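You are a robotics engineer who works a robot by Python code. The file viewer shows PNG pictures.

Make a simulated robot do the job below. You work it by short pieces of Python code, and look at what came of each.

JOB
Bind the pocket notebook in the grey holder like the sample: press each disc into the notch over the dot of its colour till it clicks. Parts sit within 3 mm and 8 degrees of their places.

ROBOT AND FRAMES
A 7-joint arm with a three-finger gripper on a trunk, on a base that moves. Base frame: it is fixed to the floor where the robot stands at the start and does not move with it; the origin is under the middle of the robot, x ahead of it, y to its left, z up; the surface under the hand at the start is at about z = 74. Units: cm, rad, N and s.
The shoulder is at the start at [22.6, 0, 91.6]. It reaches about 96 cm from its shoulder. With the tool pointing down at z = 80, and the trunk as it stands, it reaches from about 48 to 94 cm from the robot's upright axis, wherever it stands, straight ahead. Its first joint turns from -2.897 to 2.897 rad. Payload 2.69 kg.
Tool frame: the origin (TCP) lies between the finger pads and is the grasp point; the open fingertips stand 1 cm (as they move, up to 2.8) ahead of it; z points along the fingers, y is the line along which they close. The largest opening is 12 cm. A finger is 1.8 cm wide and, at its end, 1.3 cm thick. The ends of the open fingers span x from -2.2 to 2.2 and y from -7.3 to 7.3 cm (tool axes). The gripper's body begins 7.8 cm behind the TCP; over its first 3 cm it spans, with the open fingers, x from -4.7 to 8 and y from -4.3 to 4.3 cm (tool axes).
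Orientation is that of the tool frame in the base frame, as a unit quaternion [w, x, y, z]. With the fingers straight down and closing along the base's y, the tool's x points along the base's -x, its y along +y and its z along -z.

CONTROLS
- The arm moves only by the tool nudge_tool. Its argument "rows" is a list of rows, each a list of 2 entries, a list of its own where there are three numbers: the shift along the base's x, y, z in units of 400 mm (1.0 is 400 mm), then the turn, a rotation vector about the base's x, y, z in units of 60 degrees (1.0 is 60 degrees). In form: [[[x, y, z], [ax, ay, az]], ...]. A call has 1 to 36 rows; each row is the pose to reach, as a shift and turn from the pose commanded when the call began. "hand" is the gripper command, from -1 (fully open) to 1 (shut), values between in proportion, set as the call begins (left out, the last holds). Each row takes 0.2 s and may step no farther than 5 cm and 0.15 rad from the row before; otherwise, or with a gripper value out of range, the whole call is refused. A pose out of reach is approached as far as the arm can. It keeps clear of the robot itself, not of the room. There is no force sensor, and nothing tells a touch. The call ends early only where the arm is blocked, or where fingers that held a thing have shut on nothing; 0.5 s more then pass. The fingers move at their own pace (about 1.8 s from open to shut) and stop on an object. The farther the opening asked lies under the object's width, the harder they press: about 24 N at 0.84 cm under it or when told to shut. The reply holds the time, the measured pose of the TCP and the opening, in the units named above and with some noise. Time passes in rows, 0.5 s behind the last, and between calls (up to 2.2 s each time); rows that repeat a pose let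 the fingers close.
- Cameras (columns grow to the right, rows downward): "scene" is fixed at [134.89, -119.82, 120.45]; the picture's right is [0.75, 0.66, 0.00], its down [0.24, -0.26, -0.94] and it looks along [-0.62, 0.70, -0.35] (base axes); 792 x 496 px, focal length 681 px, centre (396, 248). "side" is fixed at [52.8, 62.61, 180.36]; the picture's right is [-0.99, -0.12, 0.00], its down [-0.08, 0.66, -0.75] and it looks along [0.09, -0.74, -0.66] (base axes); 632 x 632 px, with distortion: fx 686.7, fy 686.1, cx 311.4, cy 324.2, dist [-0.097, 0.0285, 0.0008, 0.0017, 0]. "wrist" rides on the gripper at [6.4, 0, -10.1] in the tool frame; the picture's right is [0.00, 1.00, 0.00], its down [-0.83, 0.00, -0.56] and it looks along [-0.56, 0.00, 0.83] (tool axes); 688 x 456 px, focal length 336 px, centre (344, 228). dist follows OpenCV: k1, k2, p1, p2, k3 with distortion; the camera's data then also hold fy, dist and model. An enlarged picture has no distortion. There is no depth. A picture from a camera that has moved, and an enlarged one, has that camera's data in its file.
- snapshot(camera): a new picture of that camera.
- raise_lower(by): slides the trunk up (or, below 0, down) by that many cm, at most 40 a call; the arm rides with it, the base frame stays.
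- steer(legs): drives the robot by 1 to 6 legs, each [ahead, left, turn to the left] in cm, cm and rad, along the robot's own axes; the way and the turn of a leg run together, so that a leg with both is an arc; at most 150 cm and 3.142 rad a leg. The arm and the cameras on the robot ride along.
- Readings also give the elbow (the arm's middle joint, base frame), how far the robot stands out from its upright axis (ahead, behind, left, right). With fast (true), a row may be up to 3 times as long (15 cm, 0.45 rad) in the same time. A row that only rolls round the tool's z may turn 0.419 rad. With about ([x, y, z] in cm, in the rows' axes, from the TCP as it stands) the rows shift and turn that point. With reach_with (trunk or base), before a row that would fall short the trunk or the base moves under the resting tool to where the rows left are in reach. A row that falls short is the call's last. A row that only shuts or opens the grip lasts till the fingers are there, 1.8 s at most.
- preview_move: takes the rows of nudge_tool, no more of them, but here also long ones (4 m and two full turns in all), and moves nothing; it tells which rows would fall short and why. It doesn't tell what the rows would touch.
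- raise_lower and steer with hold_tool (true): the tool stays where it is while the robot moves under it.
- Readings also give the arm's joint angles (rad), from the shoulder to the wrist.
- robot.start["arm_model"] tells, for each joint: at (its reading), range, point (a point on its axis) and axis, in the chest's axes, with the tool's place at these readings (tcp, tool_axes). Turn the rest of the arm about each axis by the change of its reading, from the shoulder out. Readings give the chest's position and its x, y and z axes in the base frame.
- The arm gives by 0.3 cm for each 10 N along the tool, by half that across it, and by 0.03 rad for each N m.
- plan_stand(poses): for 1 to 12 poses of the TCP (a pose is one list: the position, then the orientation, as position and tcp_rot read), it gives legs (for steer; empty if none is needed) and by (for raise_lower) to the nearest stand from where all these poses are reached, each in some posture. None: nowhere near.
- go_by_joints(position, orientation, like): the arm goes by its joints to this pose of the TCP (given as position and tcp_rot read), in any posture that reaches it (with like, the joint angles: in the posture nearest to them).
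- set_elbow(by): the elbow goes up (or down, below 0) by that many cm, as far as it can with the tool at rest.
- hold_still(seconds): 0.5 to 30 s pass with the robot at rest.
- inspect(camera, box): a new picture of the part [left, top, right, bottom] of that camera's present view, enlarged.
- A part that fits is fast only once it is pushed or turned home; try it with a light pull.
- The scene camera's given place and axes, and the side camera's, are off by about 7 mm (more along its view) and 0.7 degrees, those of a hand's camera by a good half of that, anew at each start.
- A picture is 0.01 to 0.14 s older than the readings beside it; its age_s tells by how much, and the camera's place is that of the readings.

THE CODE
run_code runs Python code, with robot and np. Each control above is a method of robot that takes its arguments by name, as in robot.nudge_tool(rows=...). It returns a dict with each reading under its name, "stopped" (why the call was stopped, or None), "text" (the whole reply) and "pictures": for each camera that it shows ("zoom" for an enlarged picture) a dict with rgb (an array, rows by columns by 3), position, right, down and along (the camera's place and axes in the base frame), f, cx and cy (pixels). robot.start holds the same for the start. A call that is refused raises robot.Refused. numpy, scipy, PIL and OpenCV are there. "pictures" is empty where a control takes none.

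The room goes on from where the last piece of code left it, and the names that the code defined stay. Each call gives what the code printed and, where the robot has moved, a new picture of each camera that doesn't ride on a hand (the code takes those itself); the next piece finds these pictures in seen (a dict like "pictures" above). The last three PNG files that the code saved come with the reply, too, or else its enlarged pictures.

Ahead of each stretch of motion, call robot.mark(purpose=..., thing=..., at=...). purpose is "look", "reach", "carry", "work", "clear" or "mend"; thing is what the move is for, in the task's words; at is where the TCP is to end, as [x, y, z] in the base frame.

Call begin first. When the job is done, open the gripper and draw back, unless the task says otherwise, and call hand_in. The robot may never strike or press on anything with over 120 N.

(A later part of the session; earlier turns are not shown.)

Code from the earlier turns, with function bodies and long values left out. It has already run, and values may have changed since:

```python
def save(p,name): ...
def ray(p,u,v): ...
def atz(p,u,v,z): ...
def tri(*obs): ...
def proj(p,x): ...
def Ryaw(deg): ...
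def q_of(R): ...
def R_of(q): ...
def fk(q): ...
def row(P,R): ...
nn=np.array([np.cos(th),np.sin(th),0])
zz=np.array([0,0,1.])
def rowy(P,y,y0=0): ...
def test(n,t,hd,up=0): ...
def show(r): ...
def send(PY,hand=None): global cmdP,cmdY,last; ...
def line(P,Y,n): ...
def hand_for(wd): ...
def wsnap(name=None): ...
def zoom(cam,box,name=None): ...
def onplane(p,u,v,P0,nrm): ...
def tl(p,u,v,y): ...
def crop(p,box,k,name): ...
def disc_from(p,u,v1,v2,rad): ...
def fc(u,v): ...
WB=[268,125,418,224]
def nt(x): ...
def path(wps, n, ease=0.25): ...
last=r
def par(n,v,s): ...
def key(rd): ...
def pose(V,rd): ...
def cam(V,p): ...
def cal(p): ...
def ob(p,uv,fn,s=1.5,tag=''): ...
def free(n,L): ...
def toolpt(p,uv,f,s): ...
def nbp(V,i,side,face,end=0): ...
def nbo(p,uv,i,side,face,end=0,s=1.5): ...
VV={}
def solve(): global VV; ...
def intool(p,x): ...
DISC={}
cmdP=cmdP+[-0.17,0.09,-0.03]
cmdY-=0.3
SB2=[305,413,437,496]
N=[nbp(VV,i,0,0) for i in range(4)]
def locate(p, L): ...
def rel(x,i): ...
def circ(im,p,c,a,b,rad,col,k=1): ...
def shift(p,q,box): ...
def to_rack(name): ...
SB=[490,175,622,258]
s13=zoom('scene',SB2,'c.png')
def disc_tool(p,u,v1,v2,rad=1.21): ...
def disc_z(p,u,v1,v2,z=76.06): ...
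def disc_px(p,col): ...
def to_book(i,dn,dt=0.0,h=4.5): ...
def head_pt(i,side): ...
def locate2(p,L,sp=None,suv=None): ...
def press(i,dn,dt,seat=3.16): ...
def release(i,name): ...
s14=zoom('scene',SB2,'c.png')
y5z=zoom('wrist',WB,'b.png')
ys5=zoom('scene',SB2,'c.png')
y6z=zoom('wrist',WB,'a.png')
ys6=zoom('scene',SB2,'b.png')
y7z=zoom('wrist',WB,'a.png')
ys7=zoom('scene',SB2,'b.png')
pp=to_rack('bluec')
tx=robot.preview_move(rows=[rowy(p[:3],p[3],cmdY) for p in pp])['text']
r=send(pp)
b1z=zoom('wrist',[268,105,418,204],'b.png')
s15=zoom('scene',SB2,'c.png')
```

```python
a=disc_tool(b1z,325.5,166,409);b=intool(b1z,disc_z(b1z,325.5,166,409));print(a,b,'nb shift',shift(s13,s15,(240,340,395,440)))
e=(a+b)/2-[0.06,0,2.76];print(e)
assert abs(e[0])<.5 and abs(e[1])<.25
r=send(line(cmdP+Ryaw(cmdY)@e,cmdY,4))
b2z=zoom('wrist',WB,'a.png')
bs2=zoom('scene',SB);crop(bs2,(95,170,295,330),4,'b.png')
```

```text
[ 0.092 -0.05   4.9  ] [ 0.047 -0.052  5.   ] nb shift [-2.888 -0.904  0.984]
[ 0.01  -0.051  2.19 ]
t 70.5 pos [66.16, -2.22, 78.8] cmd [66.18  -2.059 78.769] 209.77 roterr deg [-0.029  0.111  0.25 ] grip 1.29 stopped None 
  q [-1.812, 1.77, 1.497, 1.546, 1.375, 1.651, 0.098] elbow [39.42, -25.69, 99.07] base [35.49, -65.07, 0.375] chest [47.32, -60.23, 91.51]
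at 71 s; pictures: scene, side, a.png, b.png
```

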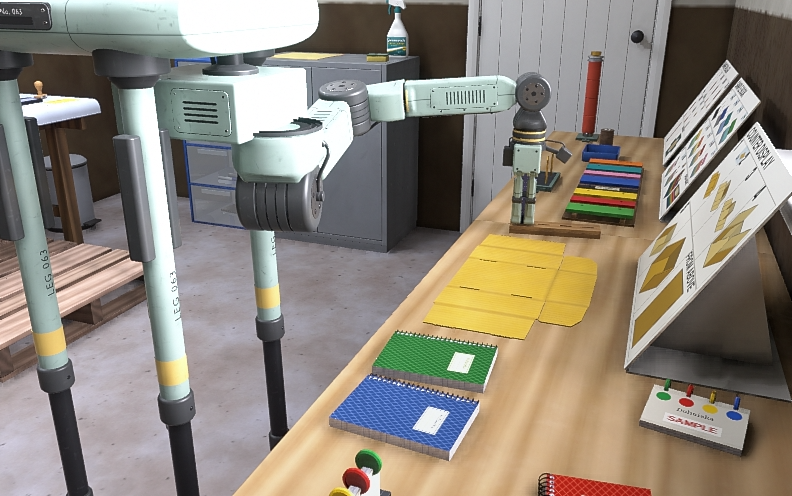

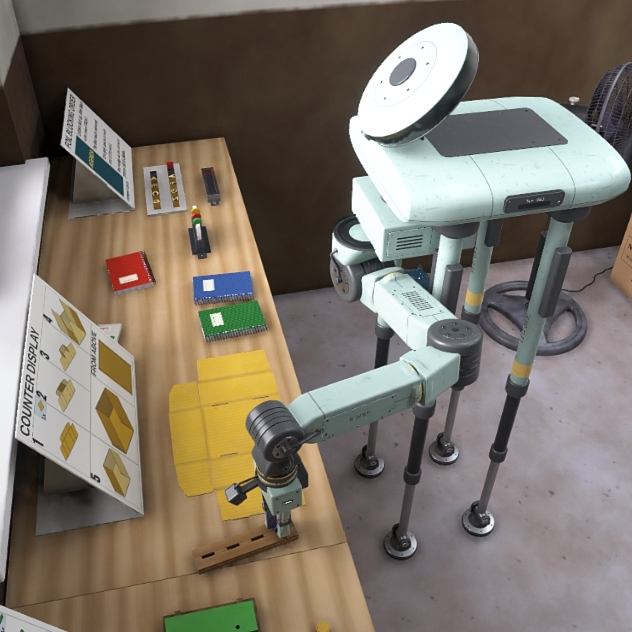

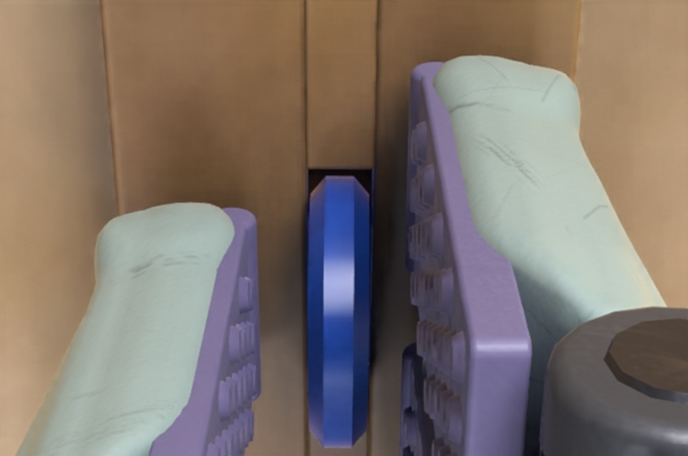

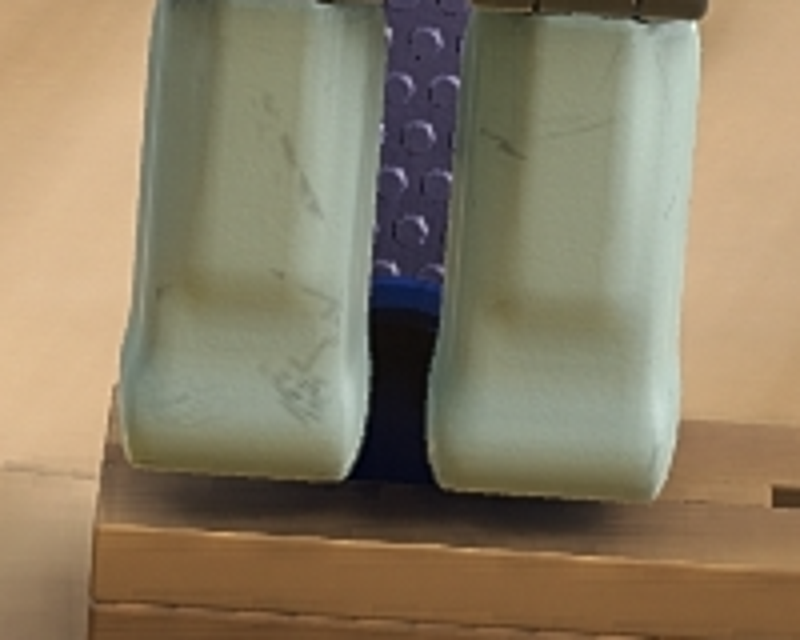

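```python
r=send([np.r_[cmdP,cmdY]],hand=1)
b3z=zoom('wrist',WB,'a.png')
assert 0.4<r['grip_width']<0.65
pp=to_book(3,0.02,0.07,4.55)
tx=robot.preview_move(rows=[rowy(p[:3],p[3],cmdY) for p in pp])['text'];print(tx)
assert tx.startswith('every')
robot.mark(purpose='carry',thing='blue disc',at=[float(x) for x in pp[-1][:3]])
r=send(pp)
b4z=zoom('wrist',WB,'b.png')
SB3=[280,413,412,496]
bs4=zoom('scene',SB3,'c.png')
```

```text
t 71.3 pos [66.17, -2.22, 78.78] cmd [66.18  -2.059 78.769] 209.77 roterr deg [-0.029  0.111  0.25 ] grip 0.52 stopped None 
  q [-1.812, 1.768, 1.497, 1.546, 1.375, 1.651, 0.098] elbow [39.42, -25.69, 99.07] base [35.49, -65.07, 0.375] chest [47.32, -60.23, 91.51]
max step 4.067327527197131 0.12696301553338443
every row is in reach
t 78.5 pos [103.93, -91.9, 86.62] cmd [103.907 -91.812  86.711] 20.34 roterr deg [0.205 0.153 0.284] grip 0.52 stopped None 
  q [0.34, 1.888, 1.485, 1.285, 1.286, 1.742, 1.492] elbow [90.83, -58.92, 103.41] base [35.49, -65.07, 0.375] chest [47.31, -60.26, 91.68]
at 78 s; pictures: scene, side, a.png, b.png, c.png
```

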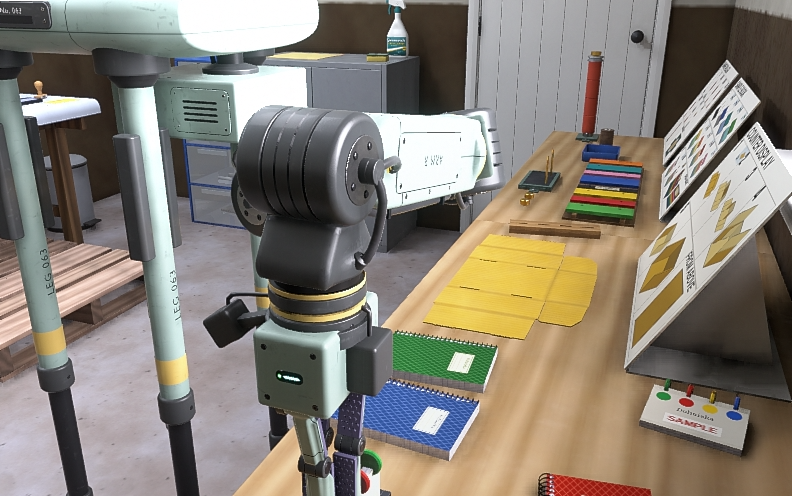

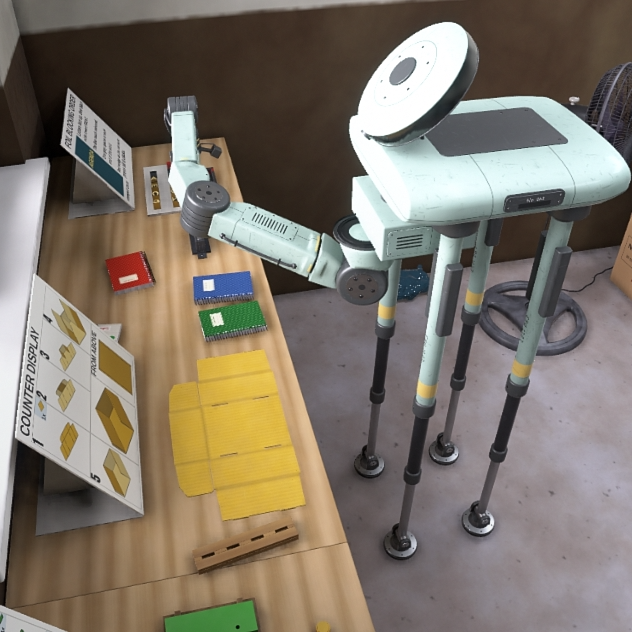

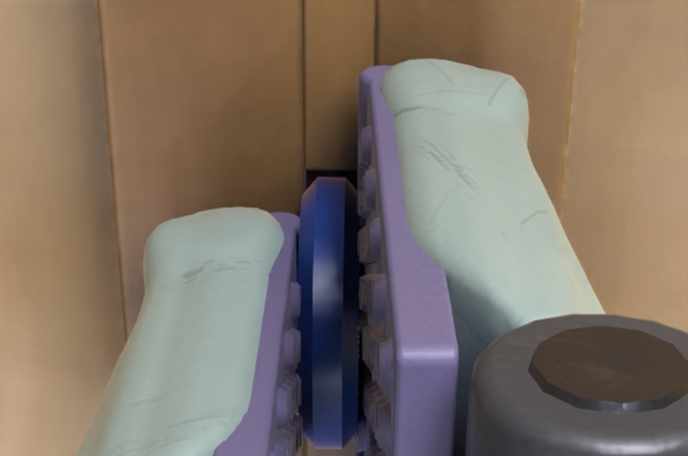

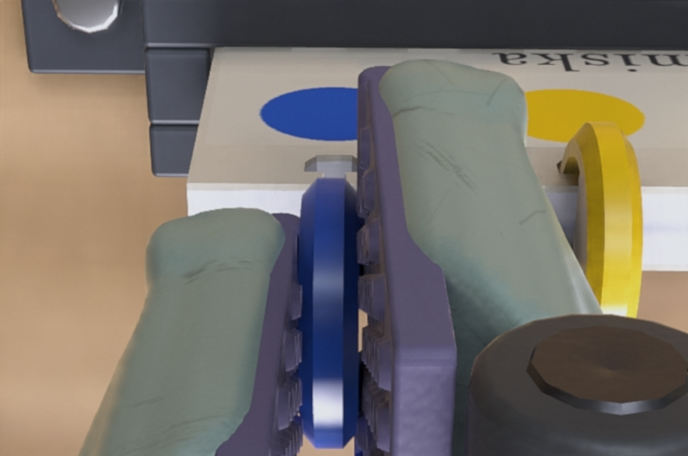

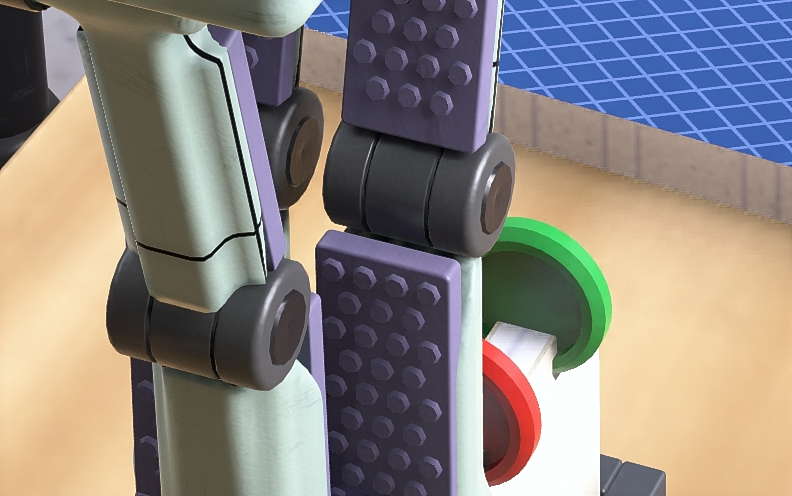

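```python
x=locate2(b4z,[((304,170),head_pt(3,-1)),((557,171),head_pt(2,-1)),((187,183),nbp(VV,3,0,-1,-1)),((None,186),nbp(VV,1.6,0,-1)),((None,270.5),nbp(VV,1.6,0,1))])
e=R_of(last['tcp_rot']).T@(N[3]-x)
print(rel(x,3),rel(last['position'],3),rel(cmdP,3),'notch in tool',e,'disc',disc_tool(b4z,329,177.5,448.5))
assert abs(e[1])<.12 and abs(e[0]+.08)<.2
robot.mark(purpose='work',thing='blue disc',at=[float(x) for x in N[3]-nn*.08+zz*3.14])
r=press(3,-(e[0]+0.08)*0.8,e[1]*0.8,3.15)
b5z=zoom('wrist',WB,'b.png')
bs5=zoom('scene',SB3,'c.png')
print(rel(last['position'],3),rel(cmdP,3),shift(b4z,b5z,(300,330,360,453)))
```

```text
res [-0.541 -0.625  0.337  0.391  0.186 -0.185  0.801 -0.405]
[-0.035 -0.056  4.496] [ 0.01  -0.02   4.459] [0.02 0.07 4.55] notch in tool [-0.04   0.037  4.496] disc [-0.063  0.005  2.685]
t 80.2 pos [103.93, -92.01, 85.18] cmd [103.868 -91.796  84.891] 20.34 roterr deg [0.113 0.02  0.397] grip 0.52 stopped None 
  q [0.333, 1.871, 1.496, 1.306, 1.3, 1.721, 1.484] elbow [91.44, -58.66, 102.56] base [35.49, -65.07, 0.375] chest [47.29, -60.25, 91.69]
[-0.028 -0.123  3.019] [-0.012  0.099  2.73 ] [ 0.131 -0.468  0.993]
at 80 s; pictures: scene, side, b.png, c.png
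```

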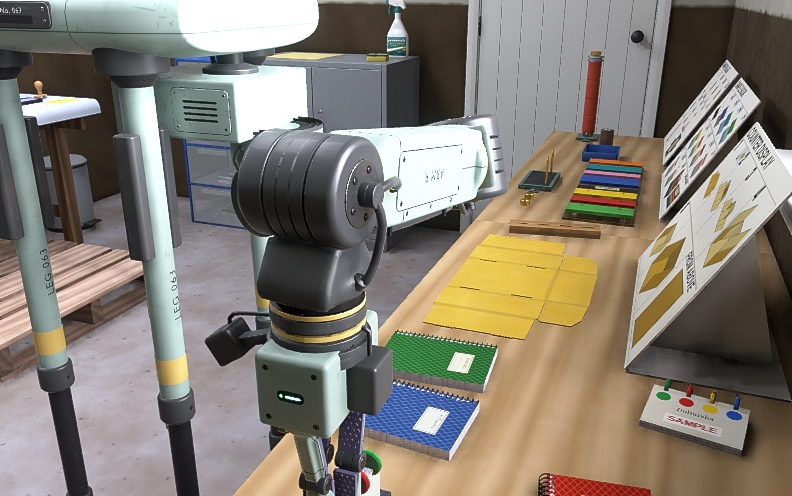

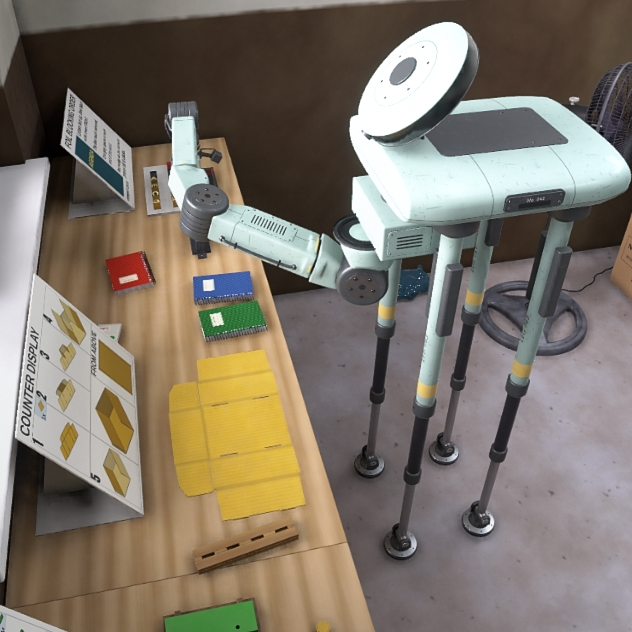

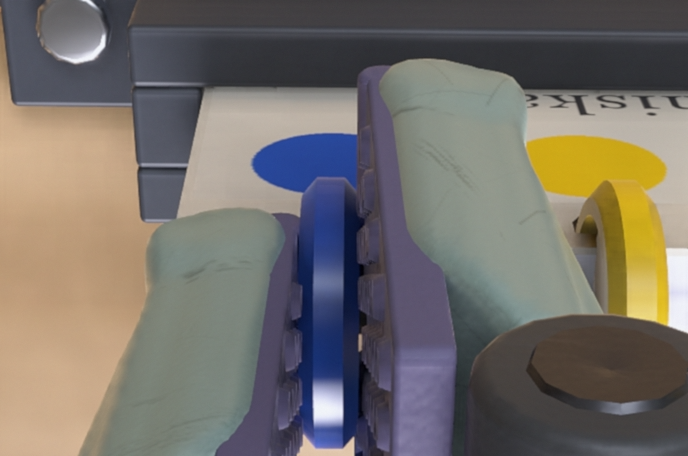

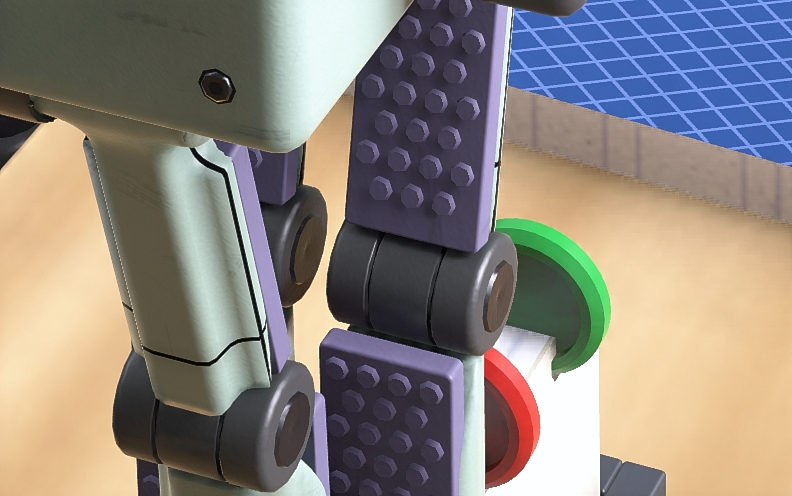

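```python
r=send(line(np.r_[cmdP[:2],N[3][2]+3.40],cmdY,3))
b6z=zoom('wrist',WB,'a.png')
bs6=zoom('scene',SB3,'b.png')
print('hand',shift(bs5,bs6,(150,300,450,480)),'green in scene',shift(bs5,bs6,(530,215,620,375)),'red',shift(bs5,bs6,(495,350,550,480)),'yellow in wrist',shift(b5z,b6z,(570,130,680,300)),'holder',shift(b5z,b6z,(20,20,170,120)))
```

```text
t 81.0 pos [103.9, -91.86, 85.58] cmd [103.868 -91.796  85.561] 20.34 roterr deg [0.093 0.133 0.284] grip 0.52 stopped None 
  q [0.332, 1.876, 1.492, 1.302, 1.295, 1.726, 1.485] elbow [91.06, -58.46, 102.72] base [35.49, -65.07, 0.375] chest [47.31, -60.26, 91.67]
hand [  2.23  -23.751   0.977] green in scene [  1.938 -17.87    0.993] red [  1.969 -19.189   0.998] yellow in wrist [-0.059 -0.722  0.996] holder [ 2.443 -9.343  0.959]
at 81 s; pictures: scene, side, a.png, b.png
```

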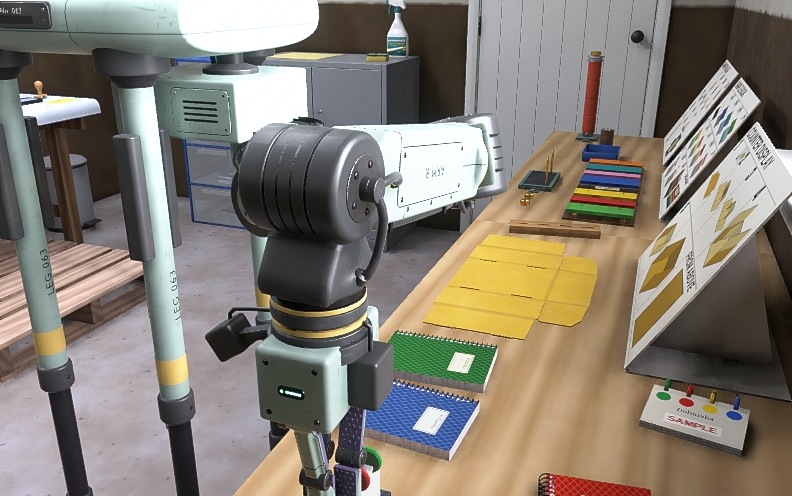

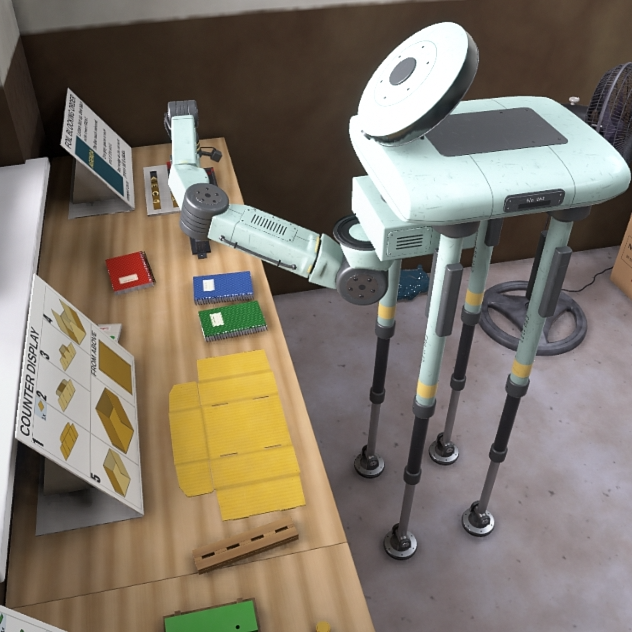

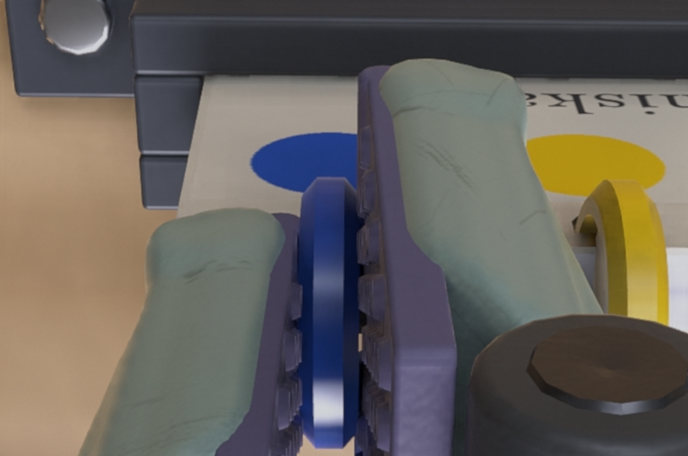

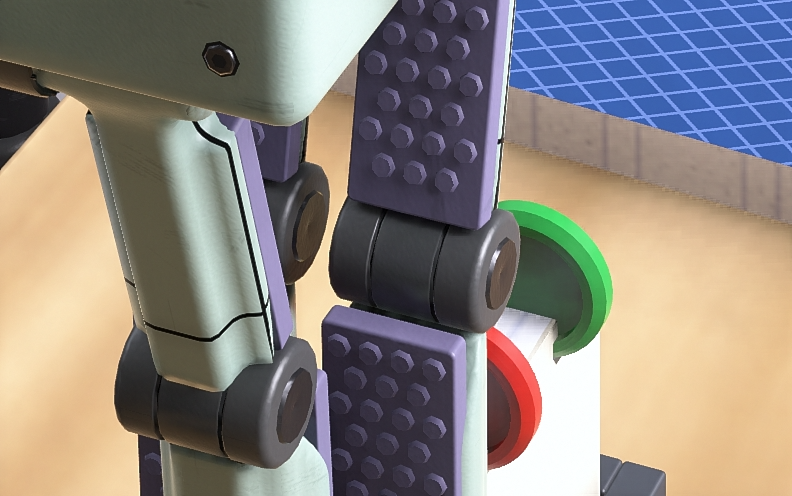

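```python
r=send(line(np.r_[cmdP[:2],N[3][2]+3.03],cmdY,2))
END=(N[1]+N[2])/2-nn*7+zz*16
robot.mark(purpose='clear',thing='blue disc',at=[float(x) for x in END])
r=send([np.r_[cmdP,cmdY]],hand=hand_for(1.35))
assert r['grip_width']>1.1
b7z=zoom('wrist',WB,'a.png')
r=send(line(cmdP+zz*3.5,cmdY,3))
r=send(line(END,cmdY,8),hand=-1)
wf=wsnap()
c=proj(cal(wf),(N[1]+N[2])/2)
wfz=zoom('wrist',[c[0]-90,c[1]-65,c[0]+90,c[1]+55],'b.png')
sf=zoom('scene',SB2,'c.png')
print('nb shift',shift(s14,sf,(300,210,470,380)))
```

```text
t 81.7 pos [103.87, -91.84, 85.17] cmd [103.868 -91.796  85.191] 20.34 roterr deg [0.113 0.02  0.284] grip 0.52 stopped None 
  q [0.328, 1.871, 1.494, 1.312, 1.299, 1.719, 1.482] elbow [91.15, -58.63, 102.46] base [35.49, -65.07, 0.375] chest [47.32, -60.26, 91.68]
t 82.2 pos [103.87, -91.81, 85.16] cmd [103.868 -91.796  85.191] 20.34 roterr deg [0.113 0.02  0.397] grip 1.27 stopped None 
  q [0.328, 1.871, 1.494, 1.312, 1.299, 1.719, 1.482] elbow [91.31, -58.57, 102.68] base [35.49, -65.07, 0.375] chest [47.31, -60.26, 91.68]
t 83.3 pos [103.91, -91.91, 88.72] cmd [103.868 -91.796  88.691] 20.34 roterr deg [0.113 0.02  0.397] grip 1.27 stopped None 
  q [0.349, 1.915, 1.468, 1.257, 1.272, 1.77, 1.501] elbow [90.5, -59.0, 104.1] base [35.49, -65.07, 0.375] chest [47.31, -60.26, 91.68]
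t 85.3 pos [96.16, -90.82, 98.05] cmd [ 96.03  -90.756  98.161] 20.34 roterr deg [-0.072 -0.246  0.284] grip 11.99 stopped None 
  q [0.3, 2.056, 1.323, 1.375, 1.124, 1.878, 1.347] elbow [88.11, -57.86, 109.28] base [35.49, -65.07, 0.375] chest [47.31, -60.26, 91.68]
nb shift [-2.774 -0.801  0.995]
at 85 s; pictures: scene, side, a.png, b.png, c.png
```

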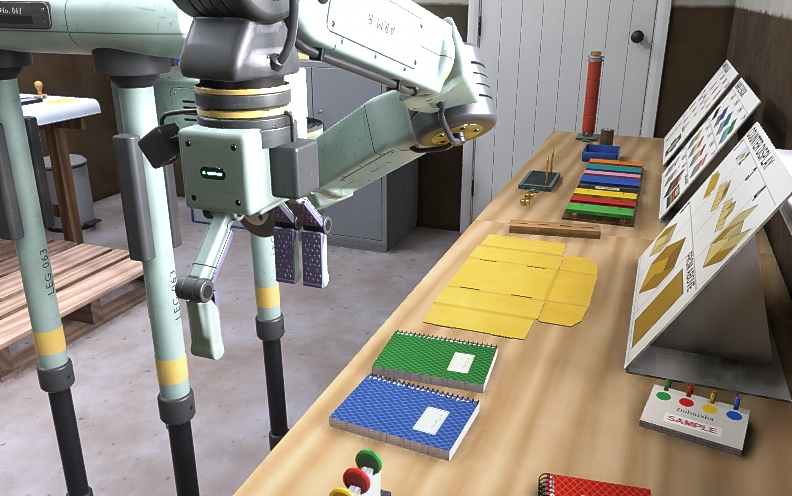

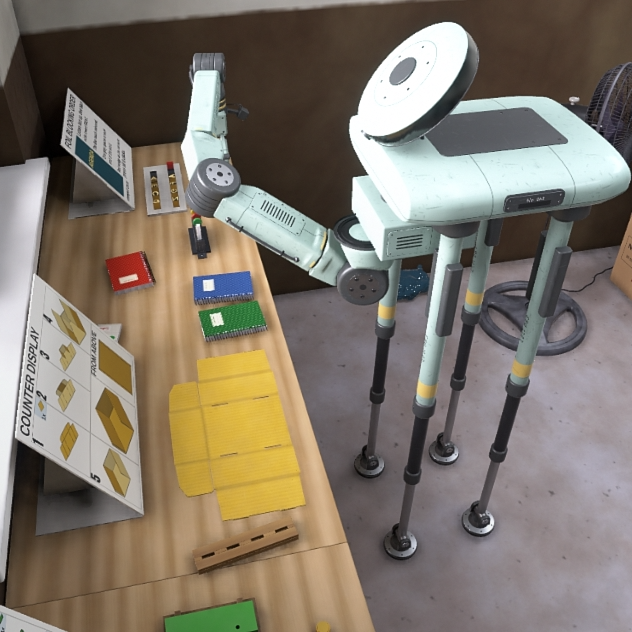

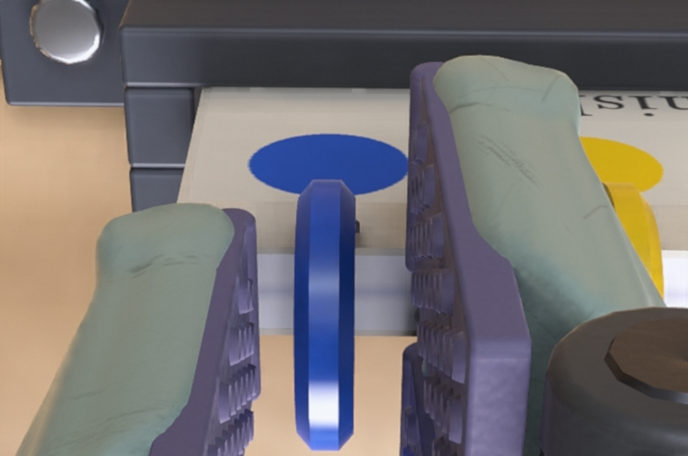

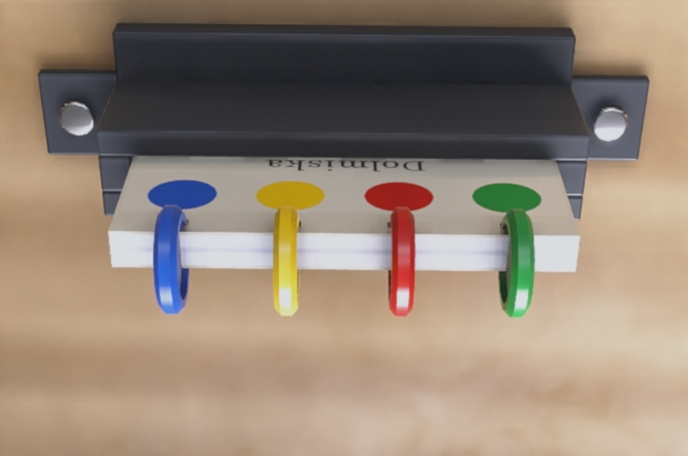

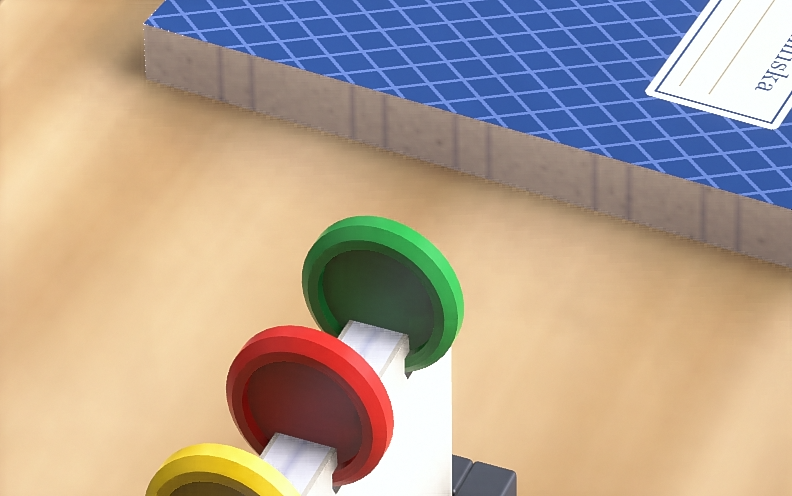

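Request:
hand_in()

```text
Handed in.
```

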